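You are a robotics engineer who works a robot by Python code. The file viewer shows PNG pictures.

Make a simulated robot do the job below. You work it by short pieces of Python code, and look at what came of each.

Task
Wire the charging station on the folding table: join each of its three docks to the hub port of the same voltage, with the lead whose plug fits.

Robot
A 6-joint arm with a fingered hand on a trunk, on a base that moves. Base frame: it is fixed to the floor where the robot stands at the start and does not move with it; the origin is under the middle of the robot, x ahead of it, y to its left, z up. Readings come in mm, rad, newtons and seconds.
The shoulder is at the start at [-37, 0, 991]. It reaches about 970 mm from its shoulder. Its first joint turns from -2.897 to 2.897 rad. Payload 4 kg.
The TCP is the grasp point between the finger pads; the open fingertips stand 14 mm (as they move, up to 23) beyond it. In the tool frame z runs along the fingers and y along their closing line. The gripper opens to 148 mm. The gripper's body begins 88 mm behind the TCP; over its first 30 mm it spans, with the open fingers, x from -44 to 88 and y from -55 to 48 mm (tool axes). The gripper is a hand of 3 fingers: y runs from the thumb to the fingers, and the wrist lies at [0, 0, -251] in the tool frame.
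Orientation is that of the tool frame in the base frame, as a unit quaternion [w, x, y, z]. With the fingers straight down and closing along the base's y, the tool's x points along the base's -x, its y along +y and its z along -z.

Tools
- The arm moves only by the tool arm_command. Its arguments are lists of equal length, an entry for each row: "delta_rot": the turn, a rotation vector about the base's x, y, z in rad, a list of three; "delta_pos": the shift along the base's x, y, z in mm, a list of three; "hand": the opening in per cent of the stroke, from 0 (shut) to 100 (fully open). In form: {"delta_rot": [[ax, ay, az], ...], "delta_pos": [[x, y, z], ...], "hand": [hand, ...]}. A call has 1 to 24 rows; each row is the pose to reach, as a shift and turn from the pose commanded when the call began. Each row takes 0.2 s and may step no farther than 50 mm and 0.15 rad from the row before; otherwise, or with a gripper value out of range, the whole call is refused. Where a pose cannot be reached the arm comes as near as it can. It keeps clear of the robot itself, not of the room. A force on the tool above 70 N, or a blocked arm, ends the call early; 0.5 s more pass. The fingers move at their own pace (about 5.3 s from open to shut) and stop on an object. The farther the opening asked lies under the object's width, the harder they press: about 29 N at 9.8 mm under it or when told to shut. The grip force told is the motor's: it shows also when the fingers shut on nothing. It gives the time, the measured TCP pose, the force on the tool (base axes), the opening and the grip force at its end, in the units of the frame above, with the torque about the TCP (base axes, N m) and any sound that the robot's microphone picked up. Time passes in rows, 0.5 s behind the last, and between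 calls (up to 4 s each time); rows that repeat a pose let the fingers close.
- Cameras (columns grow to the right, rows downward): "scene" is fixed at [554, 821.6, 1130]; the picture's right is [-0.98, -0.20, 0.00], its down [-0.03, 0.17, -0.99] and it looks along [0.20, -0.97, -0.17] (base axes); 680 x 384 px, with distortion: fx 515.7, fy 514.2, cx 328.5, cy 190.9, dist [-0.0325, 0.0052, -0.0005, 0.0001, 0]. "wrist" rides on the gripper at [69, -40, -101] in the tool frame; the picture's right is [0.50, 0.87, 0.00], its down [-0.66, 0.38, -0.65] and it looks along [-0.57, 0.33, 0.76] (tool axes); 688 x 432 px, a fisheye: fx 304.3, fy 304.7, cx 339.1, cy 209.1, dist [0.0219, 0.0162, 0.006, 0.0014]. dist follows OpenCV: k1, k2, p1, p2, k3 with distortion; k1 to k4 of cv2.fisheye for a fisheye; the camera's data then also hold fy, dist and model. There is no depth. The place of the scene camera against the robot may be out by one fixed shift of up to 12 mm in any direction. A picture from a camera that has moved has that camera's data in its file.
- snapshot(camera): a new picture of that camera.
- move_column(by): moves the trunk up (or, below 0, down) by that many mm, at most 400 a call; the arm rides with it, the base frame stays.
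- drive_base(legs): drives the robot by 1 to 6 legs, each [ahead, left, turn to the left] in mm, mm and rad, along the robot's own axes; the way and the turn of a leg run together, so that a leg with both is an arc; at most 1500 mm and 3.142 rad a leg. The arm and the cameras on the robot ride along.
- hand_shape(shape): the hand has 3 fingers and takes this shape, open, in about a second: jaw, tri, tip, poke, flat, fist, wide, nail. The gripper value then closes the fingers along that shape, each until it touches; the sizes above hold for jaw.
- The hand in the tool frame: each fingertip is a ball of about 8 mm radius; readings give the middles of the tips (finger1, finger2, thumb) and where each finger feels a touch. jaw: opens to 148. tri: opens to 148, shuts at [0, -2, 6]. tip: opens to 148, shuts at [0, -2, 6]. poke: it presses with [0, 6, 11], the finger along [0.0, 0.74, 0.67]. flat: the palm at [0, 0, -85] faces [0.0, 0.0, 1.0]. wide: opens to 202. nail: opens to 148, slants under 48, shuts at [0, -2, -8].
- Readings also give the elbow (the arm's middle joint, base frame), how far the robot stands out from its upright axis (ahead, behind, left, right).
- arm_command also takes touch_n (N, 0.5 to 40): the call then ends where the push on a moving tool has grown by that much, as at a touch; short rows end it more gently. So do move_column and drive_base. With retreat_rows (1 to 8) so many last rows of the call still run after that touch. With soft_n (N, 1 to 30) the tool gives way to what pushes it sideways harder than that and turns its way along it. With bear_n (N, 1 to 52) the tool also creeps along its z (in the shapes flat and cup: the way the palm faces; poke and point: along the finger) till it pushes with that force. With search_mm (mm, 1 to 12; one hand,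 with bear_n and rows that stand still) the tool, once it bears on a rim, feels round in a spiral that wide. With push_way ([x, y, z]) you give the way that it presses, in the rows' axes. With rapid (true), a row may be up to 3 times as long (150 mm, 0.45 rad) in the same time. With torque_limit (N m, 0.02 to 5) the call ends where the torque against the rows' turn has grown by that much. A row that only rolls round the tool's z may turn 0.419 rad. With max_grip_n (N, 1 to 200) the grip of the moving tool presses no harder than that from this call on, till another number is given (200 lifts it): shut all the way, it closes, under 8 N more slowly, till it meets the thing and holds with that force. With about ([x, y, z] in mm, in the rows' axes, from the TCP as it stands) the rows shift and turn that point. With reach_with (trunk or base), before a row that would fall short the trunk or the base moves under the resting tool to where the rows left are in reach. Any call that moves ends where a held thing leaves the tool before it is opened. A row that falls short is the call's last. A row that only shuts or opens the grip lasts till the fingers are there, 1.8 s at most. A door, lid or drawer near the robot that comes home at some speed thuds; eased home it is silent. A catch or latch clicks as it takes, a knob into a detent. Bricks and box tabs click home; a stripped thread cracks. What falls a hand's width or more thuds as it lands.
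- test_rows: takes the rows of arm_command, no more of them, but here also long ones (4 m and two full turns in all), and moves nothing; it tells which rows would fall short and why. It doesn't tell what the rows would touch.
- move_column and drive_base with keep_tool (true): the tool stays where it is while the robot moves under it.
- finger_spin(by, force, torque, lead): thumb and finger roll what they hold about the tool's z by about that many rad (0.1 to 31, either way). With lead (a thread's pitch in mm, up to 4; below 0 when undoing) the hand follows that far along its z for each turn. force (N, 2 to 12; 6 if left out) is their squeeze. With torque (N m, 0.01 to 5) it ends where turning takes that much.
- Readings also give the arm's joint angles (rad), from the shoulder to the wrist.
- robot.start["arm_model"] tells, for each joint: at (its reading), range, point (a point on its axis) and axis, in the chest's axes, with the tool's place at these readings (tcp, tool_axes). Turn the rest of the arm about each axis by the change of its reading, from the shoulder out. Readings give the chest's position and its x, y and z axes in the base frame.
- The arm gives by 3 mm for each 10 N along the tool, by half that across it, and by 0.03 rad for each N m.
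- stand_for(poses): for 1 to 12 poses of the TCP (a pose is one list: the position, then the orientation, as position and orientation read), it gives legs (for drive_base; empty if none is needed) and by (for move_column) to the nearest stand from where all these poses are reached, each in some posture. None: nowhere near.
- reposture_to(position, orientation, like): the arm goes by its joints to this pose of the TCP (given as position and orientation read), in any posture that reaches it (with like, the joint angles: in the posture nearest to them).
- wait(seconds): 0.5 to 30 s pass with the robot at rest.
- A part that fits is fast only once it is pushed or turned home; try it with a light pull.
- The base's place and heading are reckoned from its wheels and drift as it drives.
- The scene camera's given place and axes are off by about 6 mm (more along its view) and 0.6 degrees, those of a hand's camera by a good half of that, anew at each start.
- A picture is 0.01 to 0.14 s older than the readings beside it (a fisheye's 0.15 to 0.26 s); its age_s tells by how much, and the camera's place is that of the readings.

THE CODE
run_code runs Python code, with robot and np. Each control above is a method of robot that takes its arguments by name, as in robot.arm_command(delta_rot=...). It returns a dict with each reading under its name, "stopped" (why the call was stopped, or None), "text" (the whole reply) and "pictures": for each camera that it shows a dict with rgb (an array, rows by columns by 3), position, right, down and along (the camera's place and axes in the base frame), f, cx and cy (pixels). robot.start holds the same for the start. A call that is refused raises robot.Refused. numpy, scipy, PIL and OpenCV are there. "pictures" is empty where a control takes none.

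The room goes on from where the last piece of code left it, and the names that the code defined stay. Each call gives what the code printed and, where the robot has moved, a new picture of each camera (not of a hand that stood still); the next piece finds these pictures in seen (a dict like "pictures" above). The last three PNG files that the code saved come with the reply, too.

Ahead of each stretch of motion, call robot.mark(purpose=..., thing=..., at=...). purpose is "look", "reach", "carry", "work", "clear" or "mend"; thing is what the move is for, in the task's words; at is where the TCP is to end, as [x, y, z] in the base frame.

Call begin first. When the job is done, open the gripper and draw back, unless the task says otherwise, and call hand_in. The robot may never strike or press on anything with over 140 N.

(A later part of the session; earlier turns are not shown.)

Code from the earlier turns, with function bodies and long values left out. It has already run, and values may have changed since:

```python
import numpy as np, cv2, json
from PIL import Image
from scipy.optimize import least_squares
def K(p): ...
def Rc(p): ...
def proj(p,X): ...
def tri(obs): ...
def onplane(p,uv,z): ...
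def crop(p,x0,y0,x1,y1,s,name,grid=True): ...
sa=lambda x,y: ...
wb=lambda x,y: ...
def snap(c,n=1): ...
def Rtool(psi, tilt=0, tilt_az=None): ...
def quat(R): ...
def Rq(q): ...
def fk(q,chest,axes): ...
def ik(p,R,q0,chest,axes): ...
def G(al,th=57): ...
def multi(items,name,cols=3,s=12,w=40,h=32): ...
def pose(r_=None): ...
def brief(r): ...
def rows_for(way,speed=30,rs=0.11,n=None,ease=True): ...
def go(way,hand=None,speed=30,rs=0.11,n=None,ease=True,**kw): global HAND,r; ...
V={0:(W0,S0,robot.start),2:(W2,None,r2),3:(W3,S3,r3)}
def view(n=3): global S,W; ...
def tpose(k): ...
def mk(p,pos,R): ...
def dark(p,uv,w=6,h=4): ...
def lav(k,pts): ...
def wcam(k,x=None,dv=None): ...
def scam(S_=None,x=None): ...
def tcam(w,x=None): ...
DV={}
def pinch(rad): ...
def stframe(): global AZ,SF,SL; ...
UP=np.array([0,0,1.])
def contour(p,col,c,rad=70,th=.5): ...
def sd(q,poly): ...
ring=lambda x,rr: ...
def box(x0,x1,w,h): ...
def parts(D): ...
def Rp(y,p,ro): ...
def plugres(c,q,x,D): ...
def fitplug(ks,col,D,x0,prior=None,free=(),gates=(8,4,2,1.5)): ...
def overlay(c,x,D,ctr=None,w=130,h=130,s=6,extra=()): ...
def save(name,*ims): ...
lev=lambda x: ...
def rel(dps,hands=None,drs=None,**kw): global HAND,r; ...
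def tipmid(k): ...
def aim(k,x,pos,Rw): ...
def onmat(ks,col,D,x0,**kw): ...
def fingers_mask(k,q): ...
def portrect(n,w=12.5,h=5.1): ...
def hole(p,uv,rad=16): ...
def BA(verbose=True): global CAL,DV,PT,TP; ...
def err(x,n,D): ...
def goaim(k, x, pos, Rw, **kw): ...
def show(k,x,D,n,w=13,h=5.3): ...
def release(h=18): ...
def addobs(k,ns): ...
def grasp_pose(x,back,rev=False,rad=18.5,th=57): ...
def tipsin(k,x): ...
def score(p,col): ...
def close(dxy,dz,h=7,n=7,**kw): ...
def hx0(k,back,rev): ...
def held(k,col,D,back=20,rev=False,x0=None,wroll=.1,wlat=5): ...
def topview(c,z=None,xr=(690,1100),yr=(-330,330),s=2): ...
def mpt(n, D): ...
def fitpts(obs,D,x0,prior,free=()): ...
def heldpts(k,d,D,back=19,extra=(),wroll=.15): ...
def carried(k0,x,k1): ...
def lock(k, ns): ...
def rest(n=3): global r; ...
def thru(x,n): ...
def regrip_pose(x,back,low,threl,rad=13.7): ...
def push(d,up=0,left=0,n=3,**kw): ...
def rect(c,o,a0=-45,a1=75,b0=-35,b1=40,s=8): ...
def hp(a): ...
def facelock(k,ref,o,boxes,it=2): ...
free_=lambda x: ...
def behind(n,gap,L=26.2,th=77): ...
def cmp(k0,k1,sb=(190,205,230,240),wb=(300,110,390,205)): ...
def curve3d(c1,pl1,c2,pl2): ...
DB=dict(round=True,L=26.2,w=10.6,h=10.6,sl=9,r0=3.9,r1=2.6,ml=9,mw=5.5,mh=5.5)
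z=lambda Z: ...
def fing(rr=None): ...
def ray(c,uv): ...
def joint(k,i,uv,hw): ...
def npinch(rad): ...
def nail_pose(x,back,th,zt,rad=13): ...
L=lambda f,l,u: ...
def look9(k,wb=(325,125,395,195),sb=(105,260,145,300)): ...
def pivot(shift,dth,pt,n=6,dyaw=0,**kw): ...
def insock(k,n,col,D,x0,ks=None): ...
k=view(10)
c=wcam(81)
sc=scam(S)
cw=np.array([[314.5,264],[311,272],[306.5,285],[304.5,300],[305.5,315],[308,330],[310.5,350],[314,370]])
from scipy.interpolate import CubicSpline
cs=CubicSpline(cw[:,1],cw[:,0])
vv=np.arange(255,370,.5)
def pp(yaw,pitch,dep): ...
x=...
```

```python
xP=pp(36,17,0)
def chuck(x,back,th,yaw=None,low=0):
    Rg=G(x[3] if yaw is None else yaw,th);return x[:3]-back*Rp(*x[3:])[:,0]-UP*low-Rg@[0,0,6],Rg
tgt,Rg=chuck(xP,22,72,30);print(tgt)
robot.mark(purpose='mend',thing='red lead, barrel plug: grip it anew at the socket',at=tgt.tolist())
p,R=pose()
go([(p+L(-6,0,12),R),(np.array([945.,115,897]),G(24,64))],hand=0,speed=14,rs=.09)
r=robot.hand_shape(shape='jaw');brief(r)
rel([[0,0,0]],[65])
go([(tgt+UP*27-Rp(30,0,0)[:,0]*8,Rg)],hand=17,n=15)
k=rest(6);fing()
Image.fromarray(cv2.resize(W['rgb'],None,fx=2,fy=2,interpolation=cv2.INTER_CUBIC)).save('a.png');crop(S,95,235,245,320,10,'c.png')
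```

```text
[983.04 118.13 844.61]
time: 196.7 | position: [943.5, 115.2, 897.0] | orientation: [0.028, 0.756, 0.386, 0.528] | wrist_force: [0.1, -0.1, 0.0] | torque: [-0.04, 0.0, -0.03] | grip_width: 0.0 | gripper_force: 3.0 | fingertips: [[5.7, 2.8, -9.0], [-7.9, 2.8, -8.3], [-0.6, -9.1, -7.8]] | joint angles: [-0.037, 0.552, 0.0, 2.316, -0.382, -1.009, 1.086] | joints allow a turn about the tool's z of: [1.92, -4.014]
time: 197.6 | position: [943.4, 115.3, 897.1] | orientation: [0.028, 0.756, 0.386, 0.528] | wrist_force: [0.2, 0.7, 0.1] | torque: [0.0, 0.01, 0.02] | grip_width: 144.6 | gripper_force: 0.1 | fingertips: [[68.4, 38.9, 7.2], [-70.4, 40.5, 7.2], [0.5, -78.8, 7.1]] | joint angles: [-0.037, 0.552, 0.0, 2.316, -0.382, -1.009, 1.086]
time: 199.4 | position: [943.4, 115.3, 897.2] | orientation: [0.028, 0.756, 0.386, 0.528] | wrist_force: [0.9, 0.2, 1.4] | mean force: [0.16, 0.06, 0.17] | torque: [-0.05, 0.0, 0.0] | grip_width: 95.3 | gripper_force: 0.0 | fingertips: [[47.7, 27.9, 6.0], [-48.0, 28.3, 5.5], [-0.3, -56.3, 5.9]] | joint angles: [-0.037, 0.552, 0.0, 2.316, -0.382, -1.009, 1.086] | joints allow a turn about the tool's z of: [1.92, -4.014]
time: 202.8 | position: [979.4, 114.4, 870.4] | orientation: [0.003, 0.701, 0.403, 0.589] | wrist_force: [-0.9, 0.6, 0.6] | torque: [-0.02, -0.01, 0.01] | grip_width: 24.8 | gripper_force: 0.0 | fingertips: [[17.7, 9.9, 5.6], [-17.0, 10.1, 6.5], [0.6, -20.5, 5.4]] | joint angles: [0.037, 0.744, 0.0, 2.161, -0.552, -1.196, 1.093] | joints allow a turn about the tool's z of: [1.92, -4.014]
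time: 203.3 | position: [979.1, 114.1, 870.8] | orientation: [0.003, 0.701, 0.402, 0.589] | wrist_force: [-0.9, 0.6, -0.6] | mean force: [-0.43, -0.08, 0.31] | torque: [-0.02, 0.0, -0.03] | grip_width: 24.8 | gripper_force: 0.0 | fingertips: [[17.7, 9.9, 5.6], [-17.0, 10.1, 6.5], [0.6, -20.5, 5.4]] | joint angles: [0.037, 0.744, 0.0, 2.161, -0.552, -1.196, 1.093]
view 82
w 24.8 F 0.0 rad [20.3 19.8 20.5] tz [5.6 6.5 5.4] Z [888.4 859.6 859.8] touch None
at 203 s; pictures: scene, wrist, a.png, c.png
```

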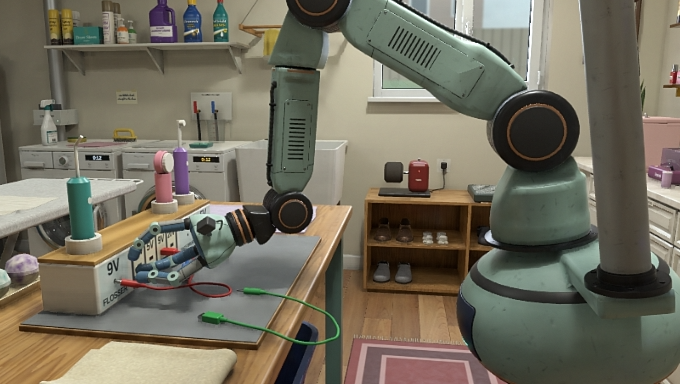

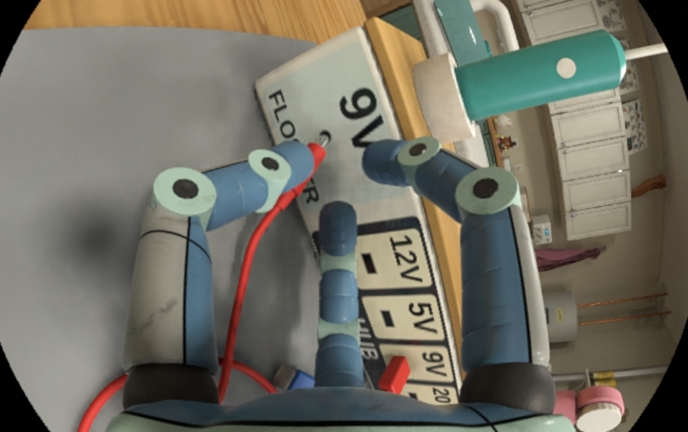

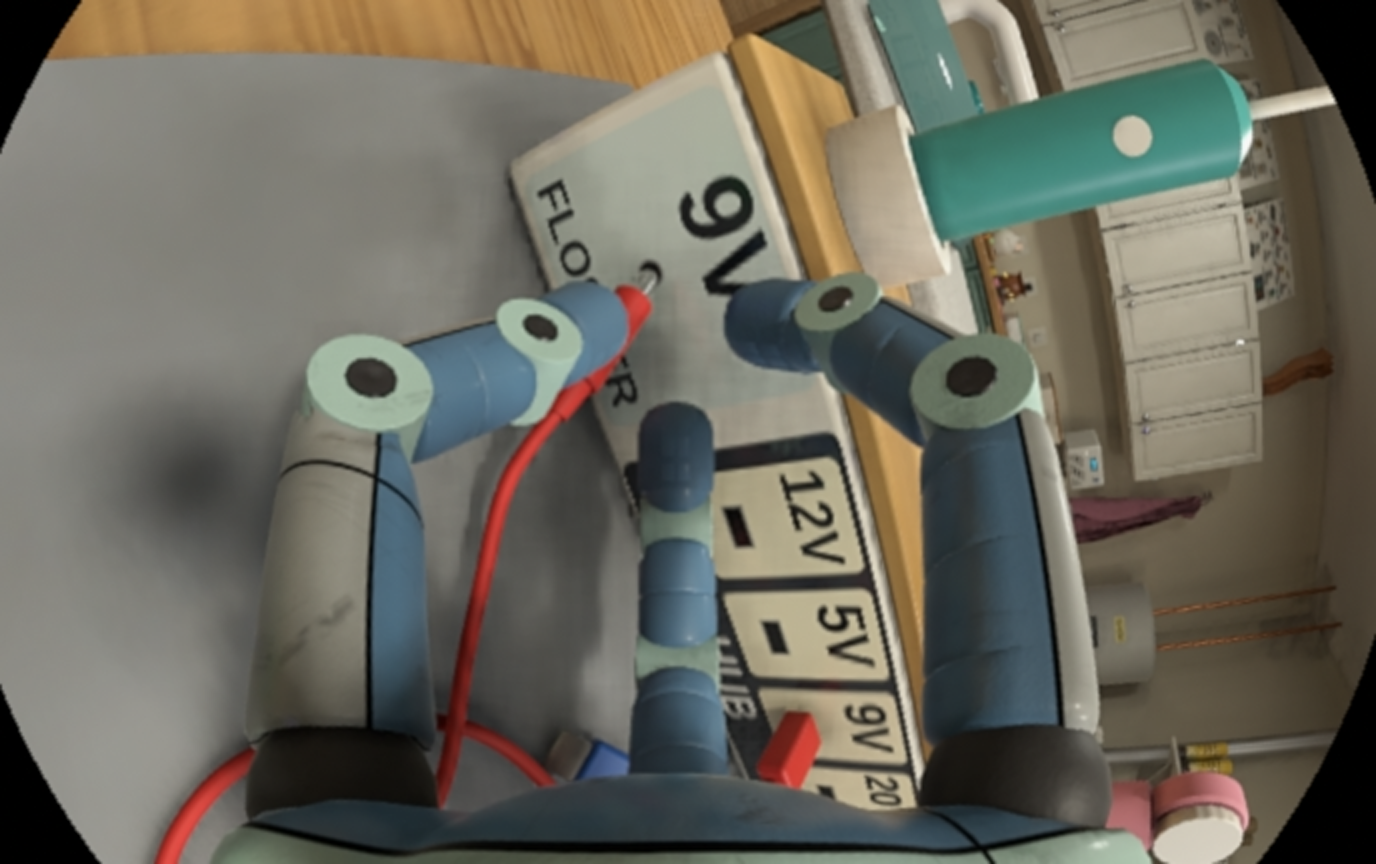

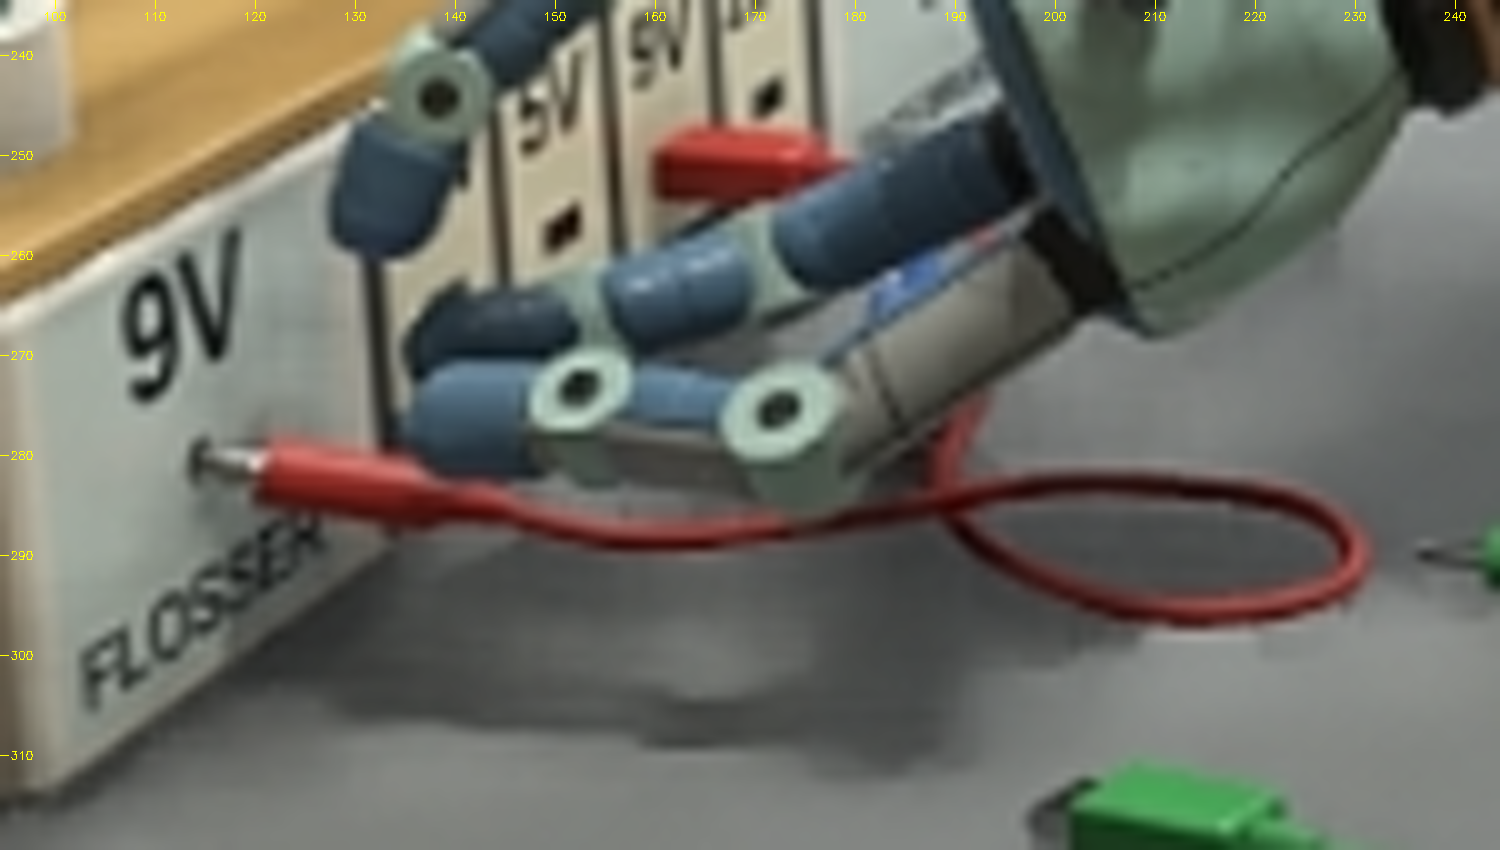

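```python
lock(k,['h12','h5']);facelock(k,75,PT['d9'],[(0,20,9,32),(15,32,-30,-16)])
xP,_=fitplug([k,('s',k)],'r',DB,xP,lambda x:[x[5]*10]);tipsin(k,xP);err(xP,'d9',DB)
show(k,xP,DB,'d9',6.2)
tgt,Rg=chuck(xP,22,72,30);print(tgt)
```

```text
{'h12': array([ 0.37, -2.98]), 'h5': array([ 0.4 , -3.04])}
82 dv [-0.31 -0.09 -0.14] match [0.94, 0.97] res [ 0.  0. -0. -0.]
fit [1005.09  133.96  849.4    37.19   18.76    0.  ] n [65, 47] rms 0.58
tips in plug frame [[-8.1, -0.8, 43.4], [-27.4, -17.2, 19.6], [-23.9, 18.0, 18.6]]
tip vs port: ahead -0.05 left 0.70 up 0.17 | yaw 34.8 pitch 18.8 roll 0.0
[983.55 118.52 844.18]
at 203 s; pictures: a.png
```

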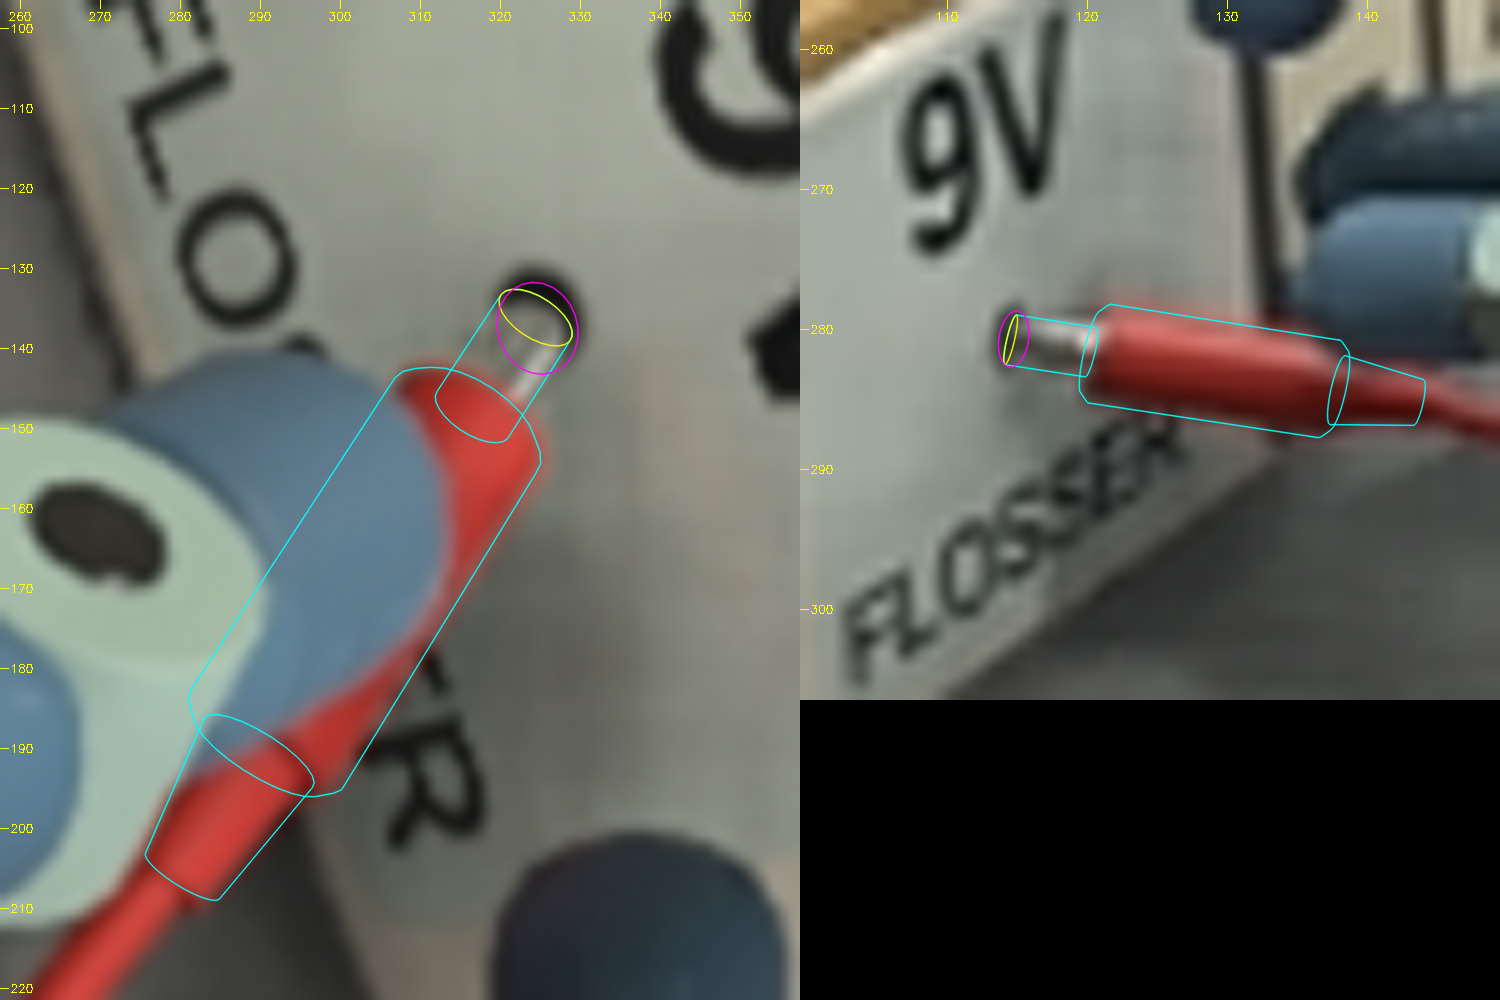

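```python
tgt,Rg=chuck(xP,19,75,34,low=0);p,R=tipmid(k);p0,R0=pose();off=p0-p;print(off)
robot.mark(purpose='reach',thing='red lead, barrel plug',at=tgt.tolist())
go([(tgt+off+UP*14,Rg),(tgt+off,Rg)],hand=17,speed=5,rs=.04)
k=rest(6);fing()
facelock(k,75,PT['d9'],[(0,20,9,32),(15,32,-30,-16)])
tipsin(k,xP)
x,_=fitplug([k,('s',k)],'r',DB,xP,lambda x:[x[5]*10,(x[3]-xP[3])*.3]);tipsin(k,x)
show(k,xP,DB,'d9',6.2)
```

```text
[ 0.63 -0.13  0.52]
time: 204.9 | position: [985.6, 118.8, 844.2] | orientation: [-0.026, 0.673, 0.421, 0.608] | wrist_force: [0.0, 0.4, -0.3] | torque: [-0.01, 0.02, 0.0] | grip_width: 24.8 | gripper_force: 0.1 | fingertips: [[17.7, 9.9, 5.6], [-17.0, 10.1, 6.5], [0.6, -20.5, 5.4]] | joint angles: [0.066, 0.857, 0.0, 2.063, -0.66, -1.267, 1.101] | joints allow a turn about the tool's z of: [1.92, -4.014]
time: 205.4 | position: [985.6, 118.8, 844.4] | orientation: [-0.026, 0.673, 0.42, 0.608] | wrist_force: [0.0, 0.1, 0.2] | mean force: [0.23, -0.03, -0.1] | torque: [-0.01, 0.0, -0.03] | grip_width: 24.8 | gripper_force: 0.0 | fingertips: [[17.7, 9.9, 5.6], [-17.0, 10.1, 6.5], [0.6, -20.5, 5.4]] | joint angles: [0.066, 0.857, 0.0, 2.063, -0.66, -1.267, 1.101]
view 83
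w 24.8 F 0.0 rad [20.3 19.8 20.5] tz [5.6 6.5 5.4] Z [862.5 833.2 833.7] touch None
83 dv [-0.    0.37  0.24] match [0.93, 0.97] res [ 0. -0. -0. -0.]
tips in plug frame [[-8.2, -0.4, 17.0], [-25.0, -17.3, -8.2], [-24.2, 18.0, -8.0]]
fit [1002.79  133.64  851.07   39.17   23.01   -0.  ] n [124, 40] rms 0.69
tips in plug frame [[-5.8, -1.1, 15.2], [-24.9, -17.8, -8.4], [-22.9, 17.4, -8.8]]
at 205 s; pictures: scene, wrist, a.png
```

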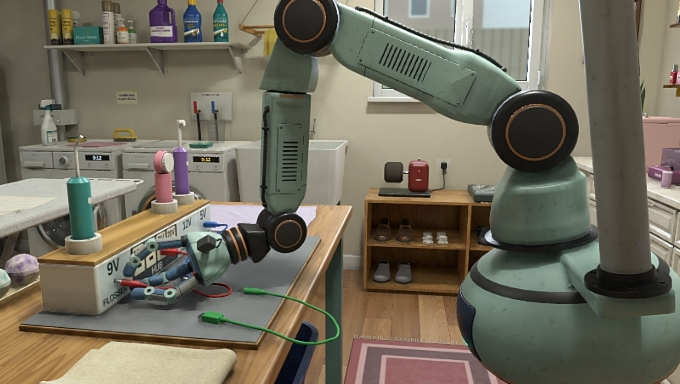

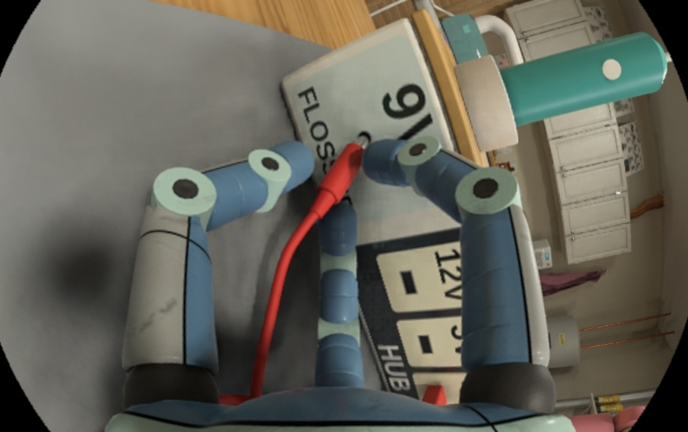

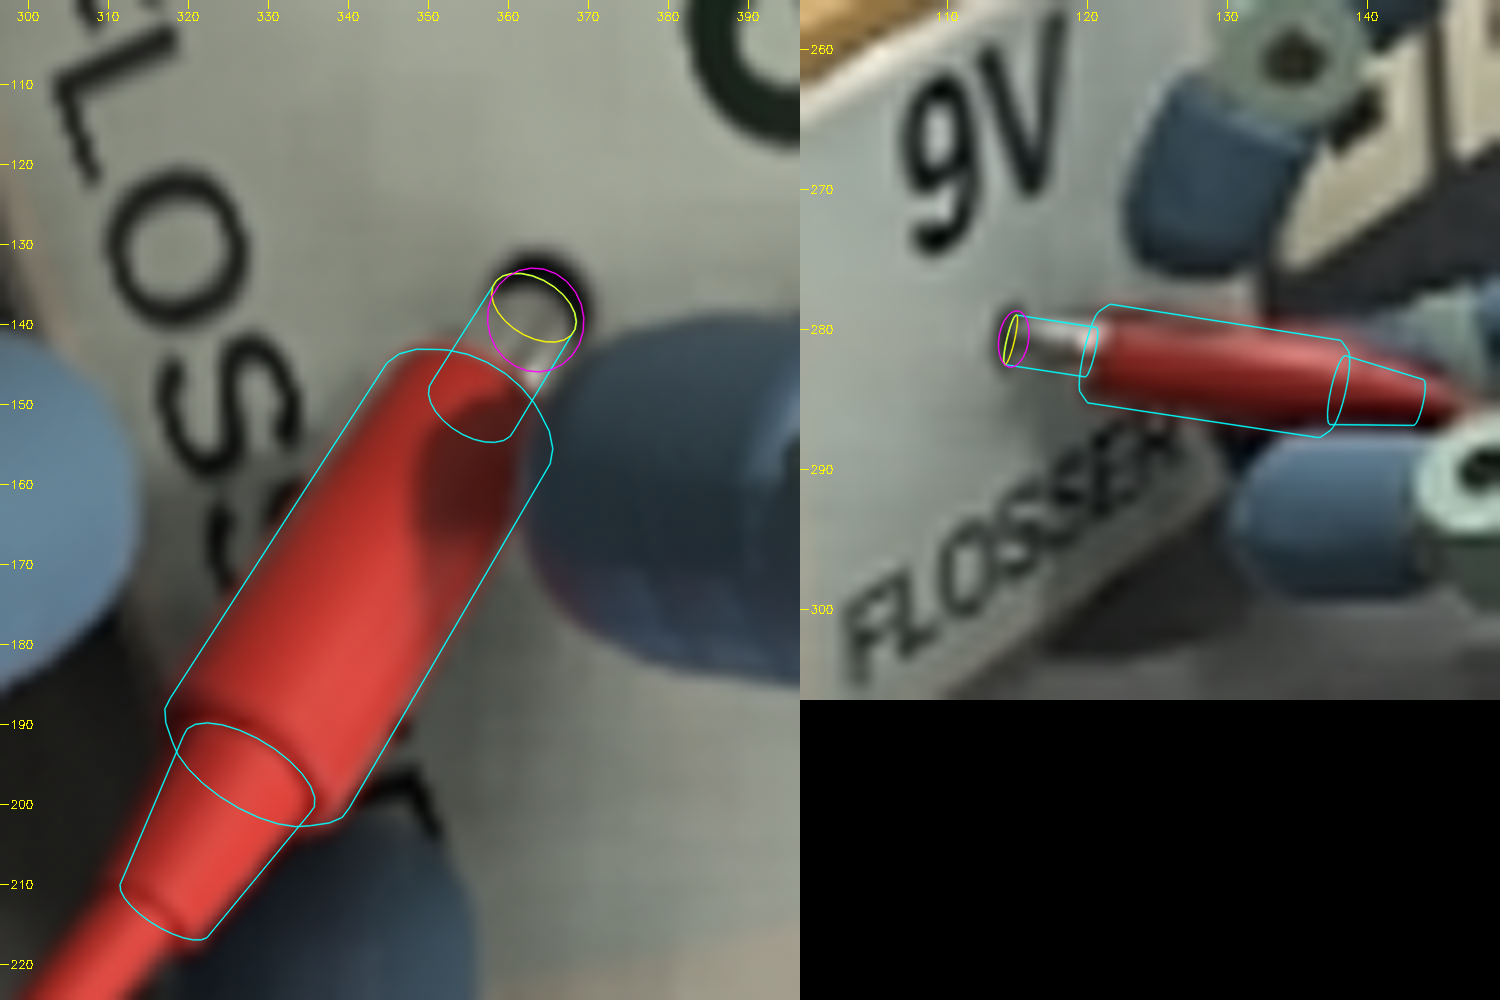

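```python
rel([[0,0,0]]*4,[0]*4,max_grip_n=8)
k=view(6);fing()
facelock(k,75,PT['d9'],[(0,20,9,32),(15,32,-30,-16)])
x,_=fitplug([k,('s',k)],'r',DB,xP,lambda x:[x[5]*10,(x[3]-xP[3])*.3]);tipsin(k,x);err(x,'d9',DB)
show(k,x,DB,'d9',6.2)
```

```text
time: 207.2 | position: [985.2, 118.6, 844.4] | orientation: [-0.026, 0.673, 0.42, 0.608] | wrist_force: [-0.3, 0.3, 0.5] | mean force: [0.07, -0.09, 0.21] | torque: [0.01, -0.01, 0.02] | grip_width: 9.2 | gripper_force: 5.4 | fingertips: [[11.3, 5.8, 5.2], [-8.5, 3.9, 5.0], [0.0, -11.1, 5.1]] | touch: [[5.7, 4.0, 6.3], [-2.3, 3.4, 3.6], [2.4, -5.4, 4.0]] | joint angles: [0.068, 0.857, 0.0, 2.065, -0.66, -1.267, 1.101] | joints allow a turn about the tool's z of: [1.92, -4.014]
view 84
w 9.2 F 5.4 rad [12.7  9.3 11.1] tz [5.2 5.  5.1] Z [855.3 837.8 837.8] touch [[-0.4, -1.2, -5.8], [-0.0, 3.5, 5.3], [0.2, -3.8, 5.0]]
84 dv [0.01 0.5  0.36] match [0.93, 0.96] res [ 0. -0. -0. -0.]
fit [1004.16  132.15  845.81   33.01   12.86   -0.  ] n [28, 36] rms 0.77
tips in plug frame [[-11.7, -0.0, 12.8], [-20.2, -8.2, -3.2], [-20.5, 9.0, -3.2]]
tip vs port: ahead -0.52 left -1.45 up -4.28 | yaw 30.6 pitch 12.9 roll -0.0
at 207 s; pictures: scene, wrist, a.png
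```

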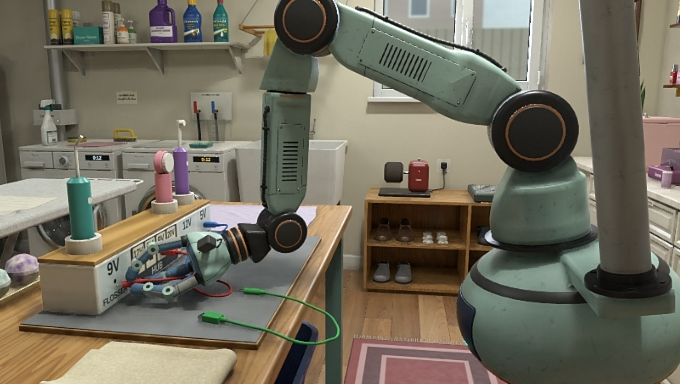

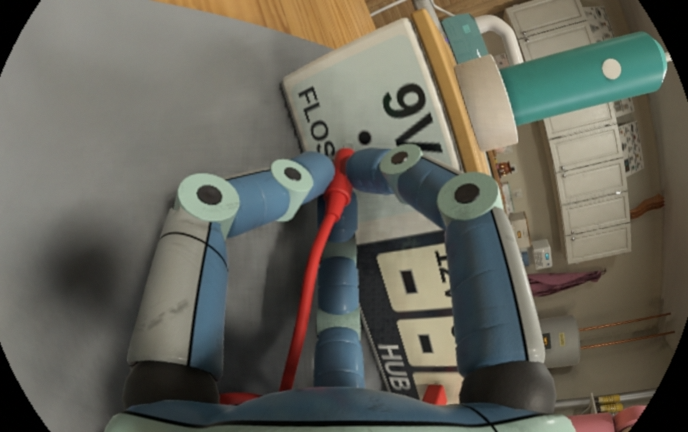

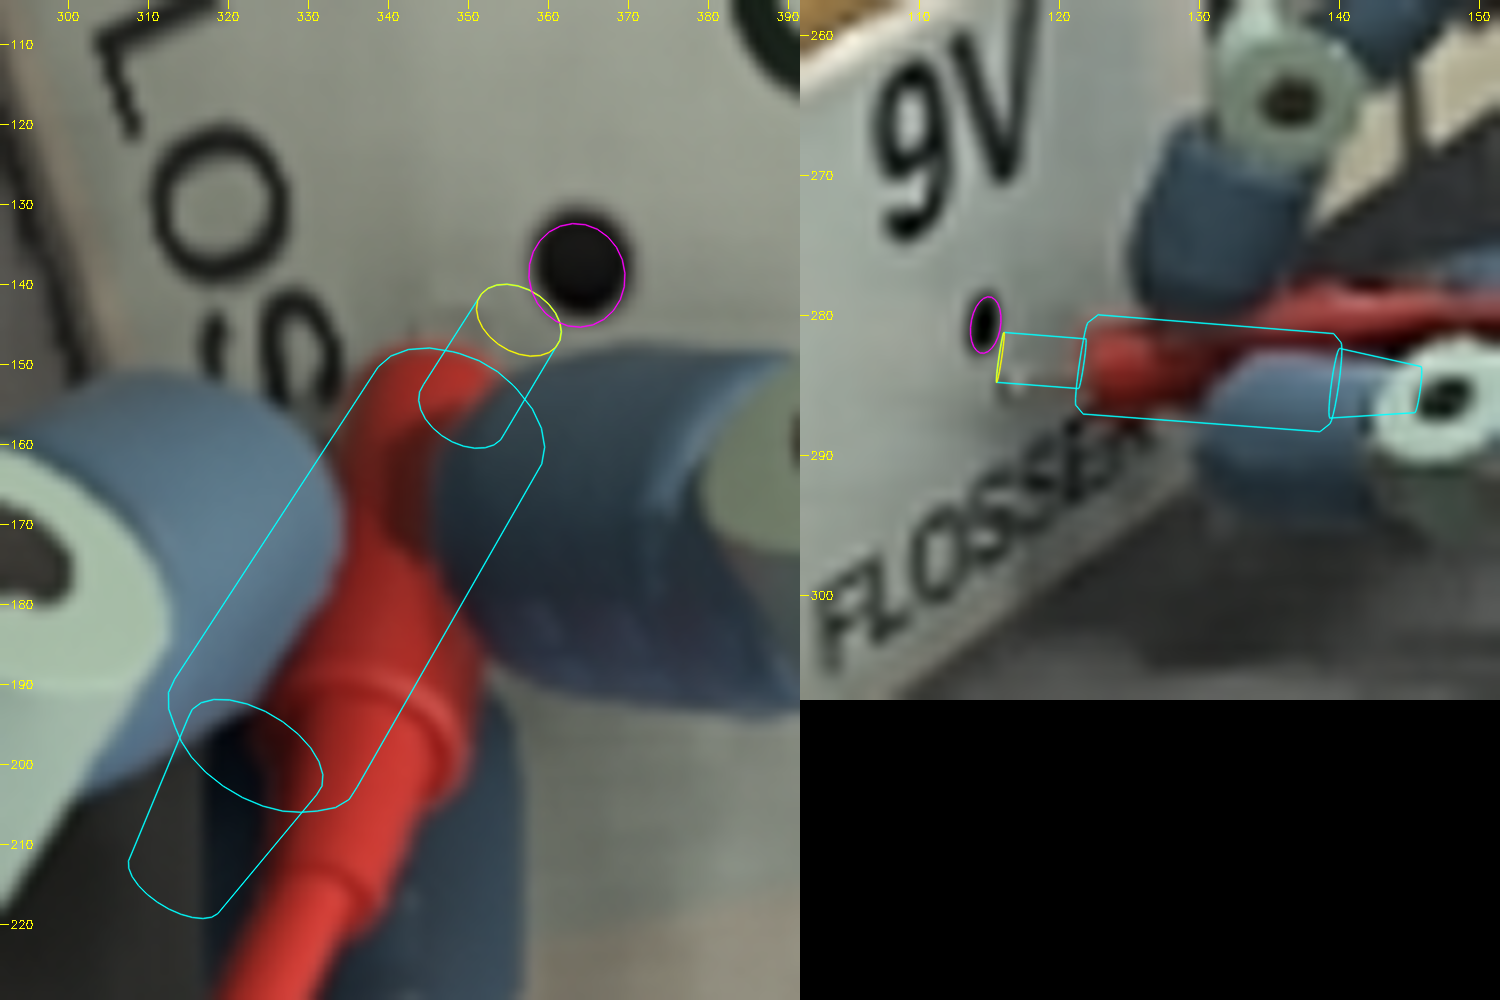

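```python
addobs(84,['d9','h12','h5']);BA(False);print(PT['d9'],DV[84])
x0=np.array([1004,131.5,843,34,-6,0.])
x,_=fitplug([k,('s',k)],'r',DB,x0,lambda x:[x[5]*10,(x[3]-34)*.1]);tipsin(k,x);err(x,'d9',DB)
xh=held(k,'r',DB,x0=x)
show(k,x,DB,'d9',6.2)
```

```text
84 d9 [ 0.74 -1.24]
84 h12 [ 0.73 -2.69]
84 h5 [ 0.91 -2.81]
cal [-1.52  2.29  1.43] [-0.41  0.    0.14] [-6.1  -1.55  1.3 ] [-0.5   0.94  0.26] rms 0.74 AZ 2.39
[1011.92  138.05  852.01] [-0.69 -0.17  0.06  0.   -0.   -0.  ]
fit [1002.87  131.69  845.27   37.77    0.54   -0.  ] n [65, 36] rms 0.54
tips in plug frame [[-13.8, 0.6, 10.2], [-19.3, -7.2, -7.2], [-18.2, 10.0, -7.3]]
tip vs port: ahead -2.29 left -1.00 up -6.65 | yaw 35.4 pitch 0.5 roll -0.0
fit [1001.07  131.43  846.18   36.09   -0.69    0.  ] n [64] rms 0.46
tips in plug frame [[-12.4, -0.6, 9.0], [-17.3, -8.6, -8.5], [-16.7, 8.6, -8.6]]
hand yaw 34.2
at 207 s; pictures: a.png
```

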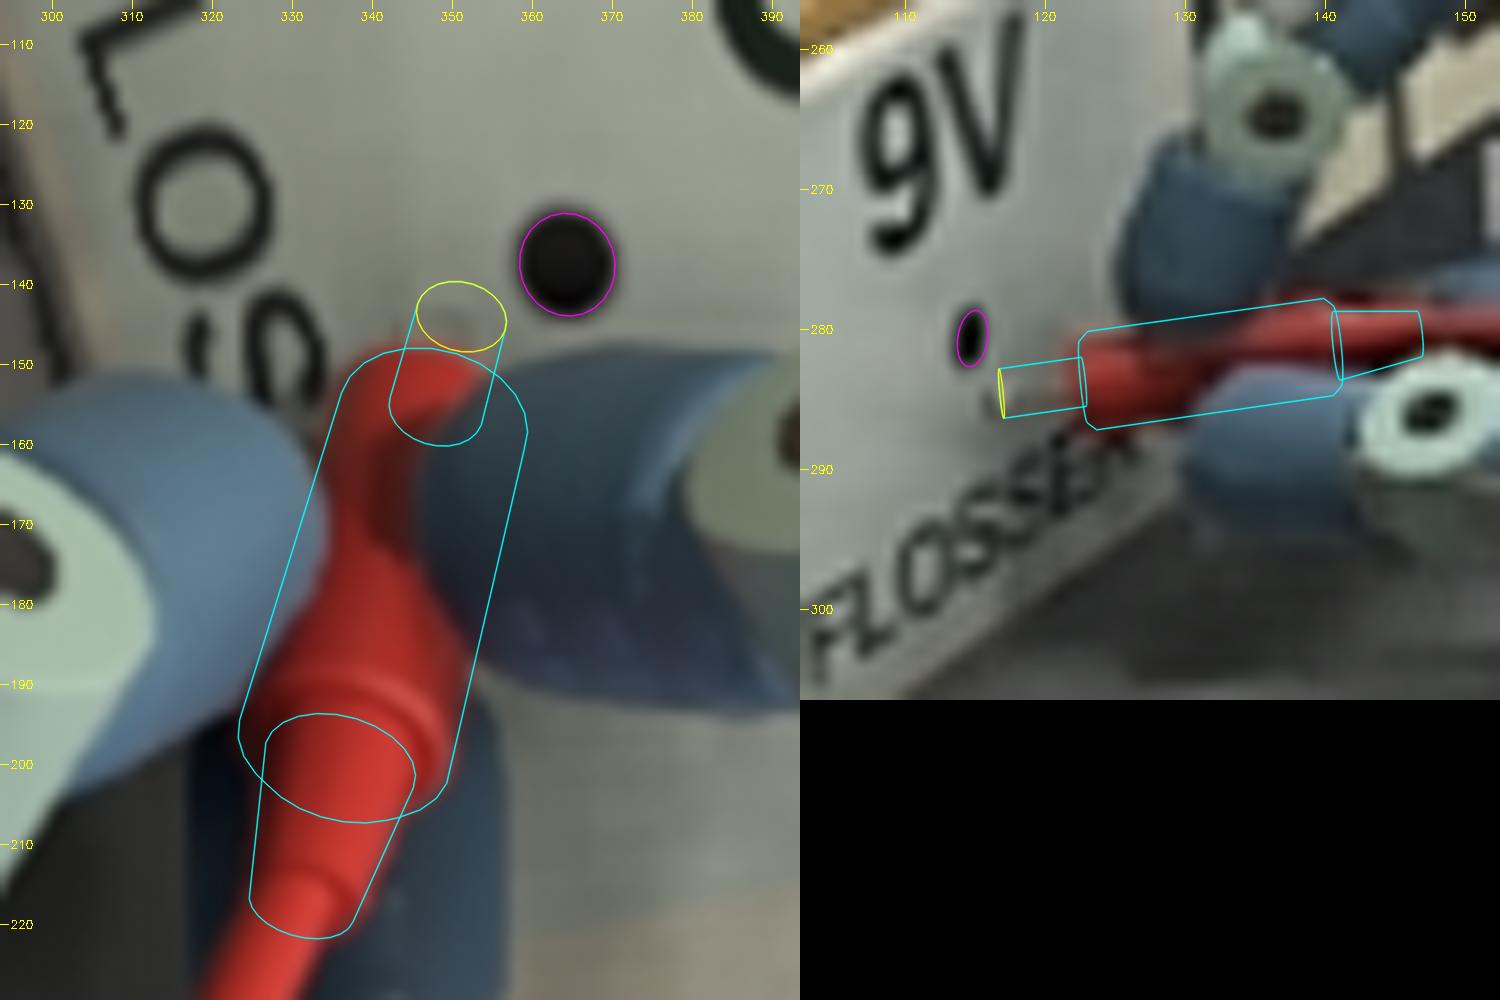

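```python
x[4]=-1.5;x[2]-=.4;x[3]=36.5
robot.mark(purpose='carry',thing='red lead, barrel plug to the 9V dock',at=(PT['d9']-SF*36+UP*1).tolist())
p,R=tipmid(k);p0,R0=pose()
def wp(k,x,pos,Rw):
    p,R=tipmid(k);g=aim(k,x,pos,Rw);p0,R0=pose();return (p0+g[0]-p,g[1]@R.T@R0)
def tipat(k,x,D,P,yaw,pitch=0,roll=0):
    Rw=Rp(yaw,pitch,roll);return wp(k,x,P-Rw[:,0]*D['ml'],Rw)
go([tipat(k,x,DB,PT['d9']+L(-7,0,-2),24,-.5),tipat(k,x,DB,PT['d9']+L(-5.5,0,0),AZ)],speed=5,rs=.07)
k=rest(8);fing()
xh=carried(k-1,x,k);lock(k,['d9'])
x,_=fitplug([k,('s',k)],'r',DB,xh,lambda x:[x[5]*10,(x[3]-xh[3])*.2]);tipsin(k,x);err(x,'d9',DB)
show(k,x,DB,'d9',6.2);look9(k,wb=(305,115,375,185))
```

```text
time: 209.7 | position: [974.5, 138.2, 852.6] | orientation: [0.157, 0.759, 0.202, 0.598] | wrist_force: [0.4, 1.0, -0.5] | torque: [-0.03, 0.05, 0.04] | grip_width: 7.9 | gripper_force: 5.7 | fingertips: [[11.2, 6.2, 5.4], [-8.5, 3.9, 5.0], [0.0, -11.0, 5.6]] | touch: [[6.0, 3.8, 7.1], [-2.8, 2.9, 5.6], [2.2, -4.9, 4.7]] | joint angles: [-0.33, 0.848, 0.0, 2.159, 0.349, -1.367, 1.011] | joints allow a turn about the tool's z of: [1.92, -4.014]
time: 210.3 | position: [974.6, 138.2, 852.6] | orientation: [0.157, 0.759, 0.202, 0.598] | wrist_force: [0.1, -0.1, 0.2] | mean force: [0.08, -0.35, -0.02] | torque: [0.0, 0.01, 0.02] | grip_width: 7.9 | gripper_force: 5.2 | fingertips: [[11.2, 6.2, 5.4], [-8.5, 3.9, 5.0], [0.0, -11.0, 5.6]] | touch: [[5.9, 4.1, 6.8], [-3.2, 3.3, 5.2], [2.4, -4.9, 4.2]] | joint angles: [-0.33, 0.848, 0.0, 2.159, 0.349, -1.367, 1.009]
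view 85
w 7.9 F 5.2 rad [12.8  9.3 11. ] tz [5.4 5.  5.6] Z [863.8 846.1 846. ] touch [[0.0, -0.8, -5.8], [1.2, 3.1, 4.1], [-0.2, -4.1, 5.3]]
{'d9': array([-0.93, -2.92])}
fit [999.3  136.64 852.87   3.88   2.6    0.  ] n [68, 30] rms 0.57
tips in plug frame [[-15.4, 1.4, 11.5], [-21.3, -6.0, -5.9], [-19.7, 11.0, -6.1]]
tip vs port: ahead -4.08 left -0.66 up 1.25 | yaw 1.5 pitch 2.6 roll 0.0
at 212 s; pictures: scene, wrist, a.png, b.png
```

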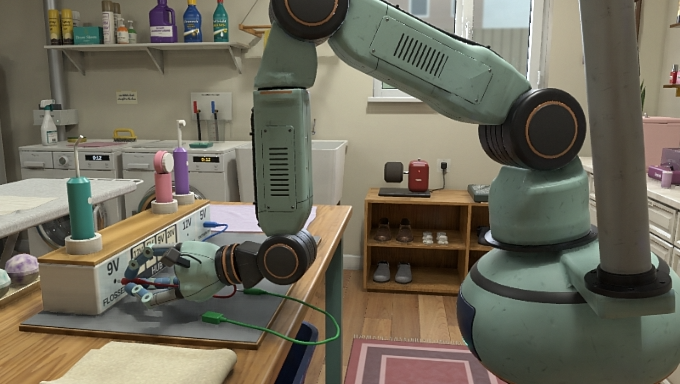

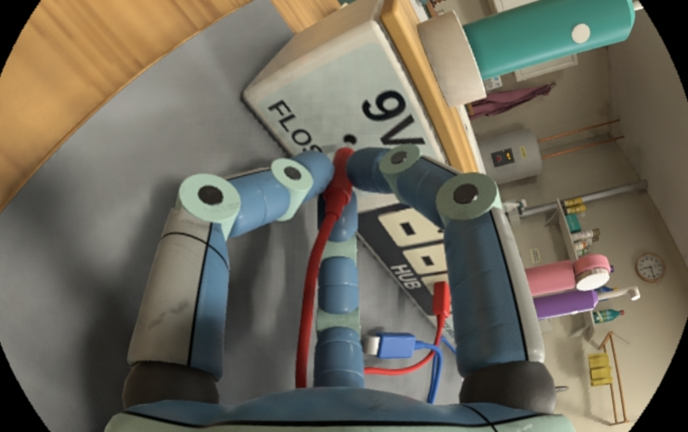

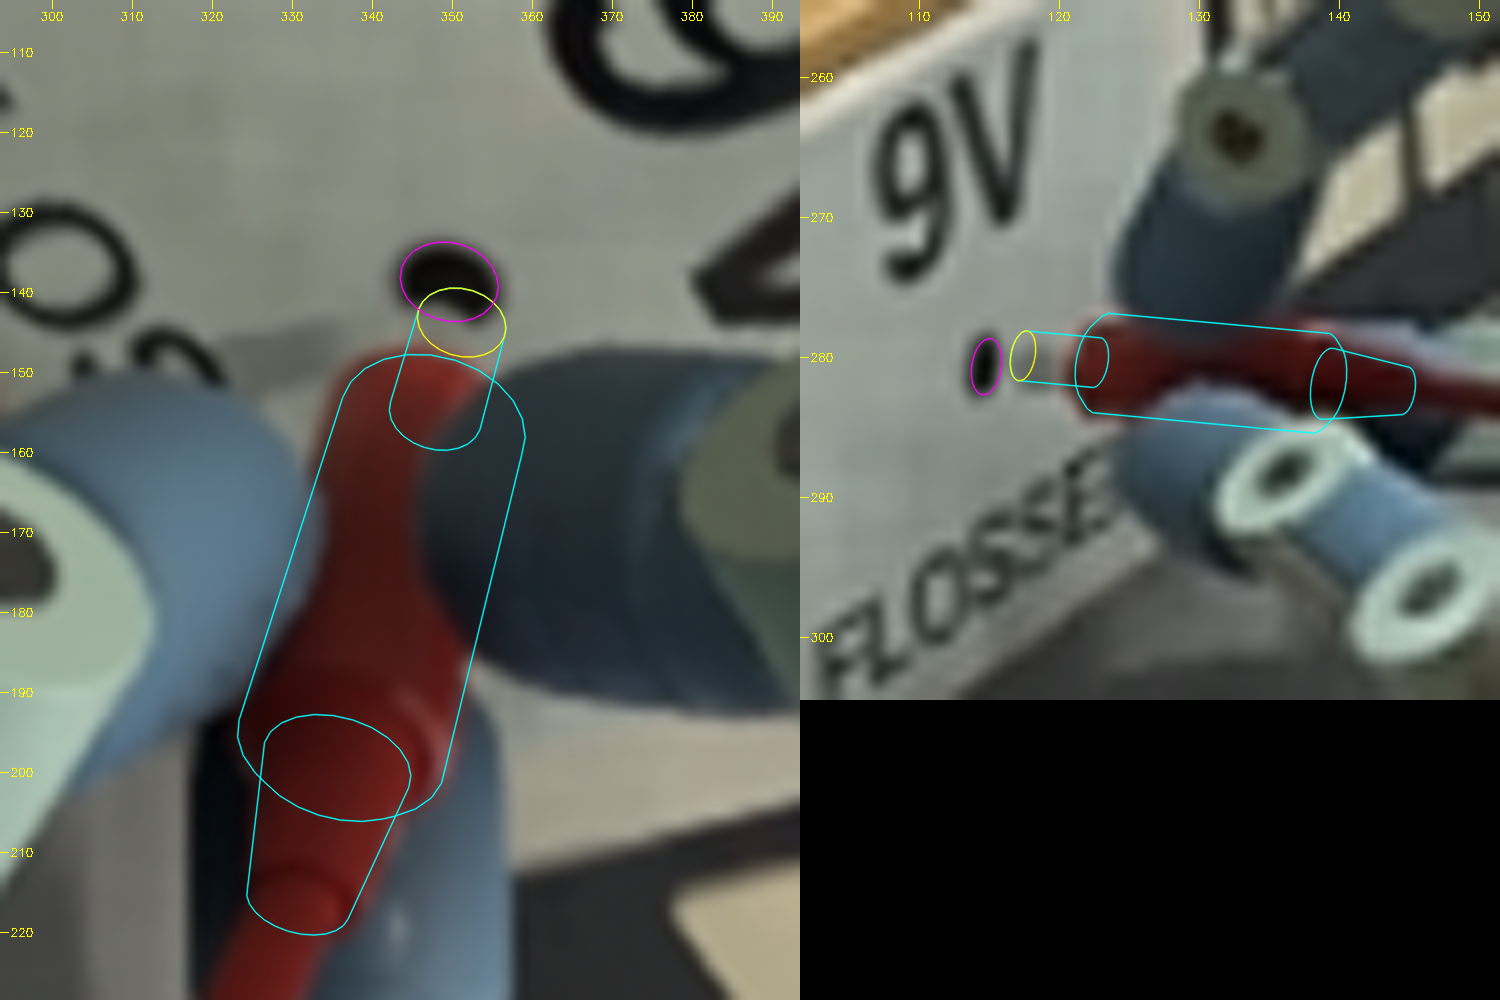

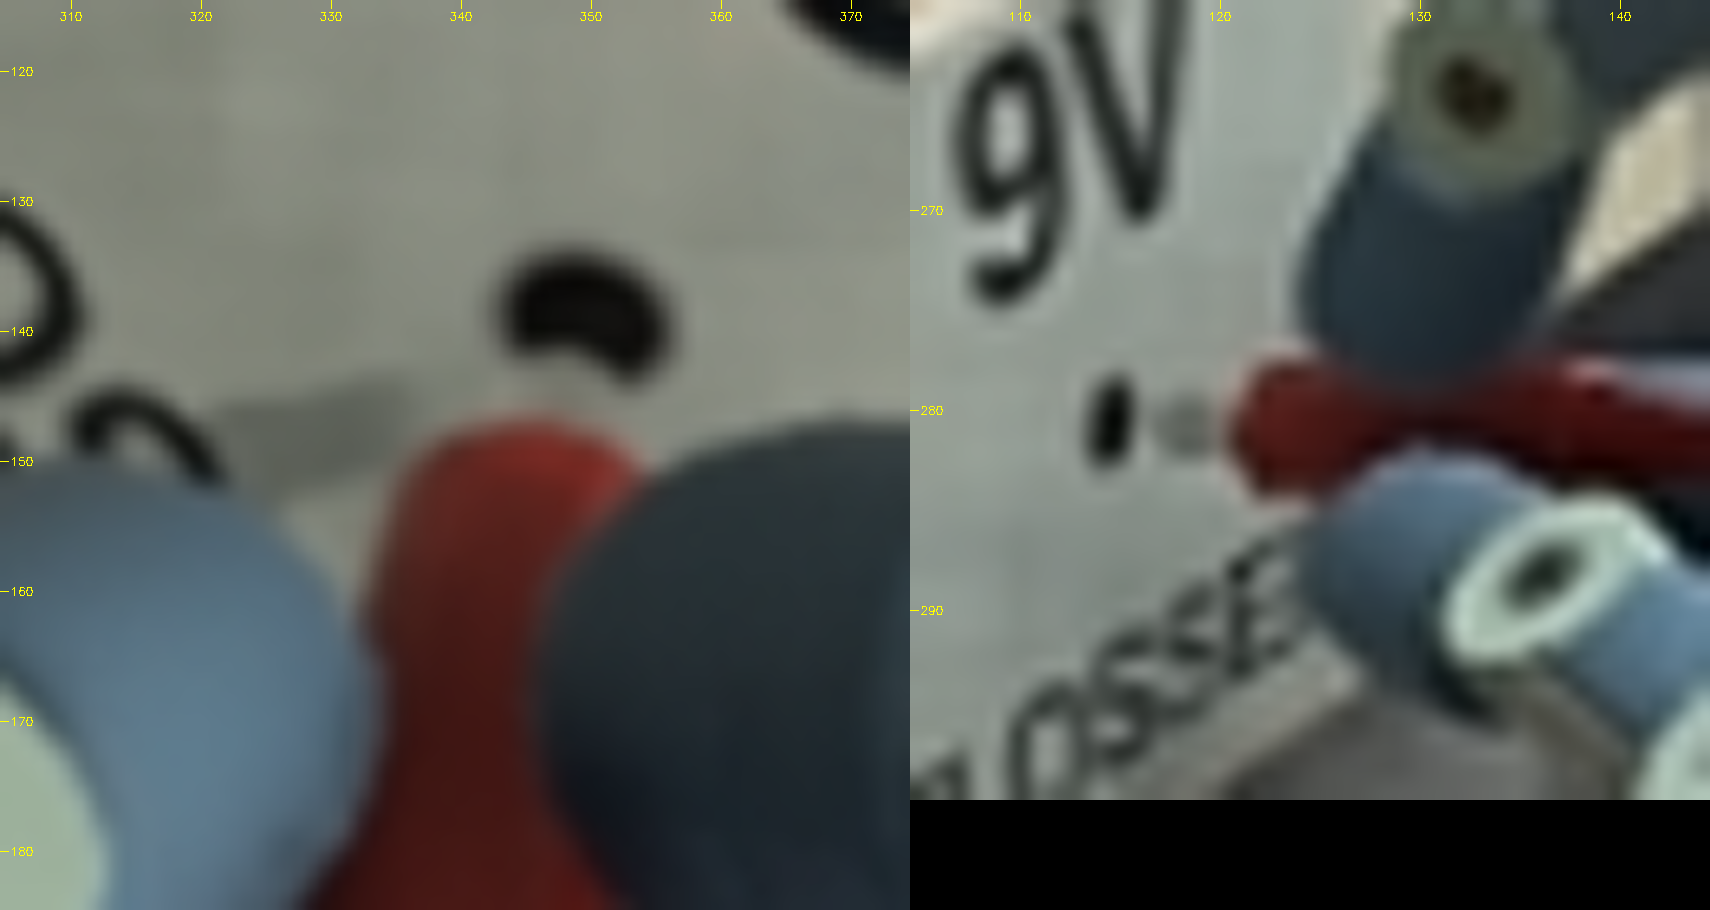

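```python
lock(k,{'d9':(349.6,139.3)});c=wcam(k);sc=scam(S)
P,res=tri([(c,np.array([348.0,145.3])),(sc,np.array([117.3,280.8]))]);t=P-PT['d9'];print(t@SF,t@SL,t[2],res)
P2,res=tri([(c,np.array([346.4,155.6])),(sc,np.array([122.2,281.0]))]);t2=P2-PT['d9'];print(t2@SF,t2@SL,t2[2],res)
if abs(t@SL)<1 and abs(t[2])<1:
    robot.mark(purpose='work',thing='red lead, barrel plug into the 9V dock',at=(pose()[0]+SF*12.5).tolist())
    rel([L(f,-t@SL*.7,-t[2]*.7) for f in (1.5,3,4.5,6,7.5,9,10.5,12)],touch_n=4,max_grip_n=10)
    k=rest(8);fing();look9(k,wb=(305,115,375,185))
```

```text
{'d9': array([-0.91, -2.31])}
-4.263602774823454 -0.2136987262856385 -0.20947944117972384 [ 0.09 -0.39  0.12  0.08]
-12.228858554123931 -0.4994963539928189 0.01738078239236529 [-0.32 -0.19  0.07 -0.05]
time: 214.4 | position: [983.5, 138.2, 852.6] | orientation: [0.156, 0.759, 0.203, 0.598] | wrist_force: [-1.0, 0.8, 0.7] | torque: [-0.04, 0.0, 0.0] | grip_width: 7.4 | gripper_force: 9.9 | fingertips: [[10.8, 6.0, 4.6], [-8.5, 3.9, 5.0], [0.2, -9.6, 4.7]] | touch: [[5.8, 4.7, 6.6], [-2.9, 2.0, 4.0], [0.9, -4.8, 5.0]] | joint angles: [-0.325, 0.852, 0.0, 2.136, 0.344, -1.349, 1.004] | joints allow a turn about the tool's z of: [1.92, -4.014] | stopped in row 8: the force on the tool changed by as much as was asked; the commanded pose now lies on the row's line, as far along as the tool got
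time: 214.9 | position: [983.4, 138.2, 852.6] | orientation: [0.156, 0.759, 0.203, 0.598] | wrist_force: [0.1, 0.1, 1.1] | mean force: [-0.45, 0.21, 0.48] | torque: [0.01, 0.01, 0.03] | grip_width: 7.4 | gripper_force: 9.7 | fingertips: [[10.8, 6.0, 4.6], [-8.5, 3.9, 5.0], [0.2, -9.6, 4.7]] | touch: [[6.4, 4.4, 6.8], [-3.5, 2.3, 3.8], [0.8, -5.0, 4.6]] | joint angles: [-0.325, 0.852, 0.0, 2.136, 0.344, -1.349, 1.004]
view 86
w 7.4 F 9.7 rad [12.4  9.3  9.6] tz [4.6 5.  4.7] Z [863.5 846.1 847.1] touch [[1.1, -0.8, -5.0], [-0.3, 3.9, 3.7], [0.6, -3.7, 2.7]]
at 215 s; pictures: scene, wrist, b.png
```

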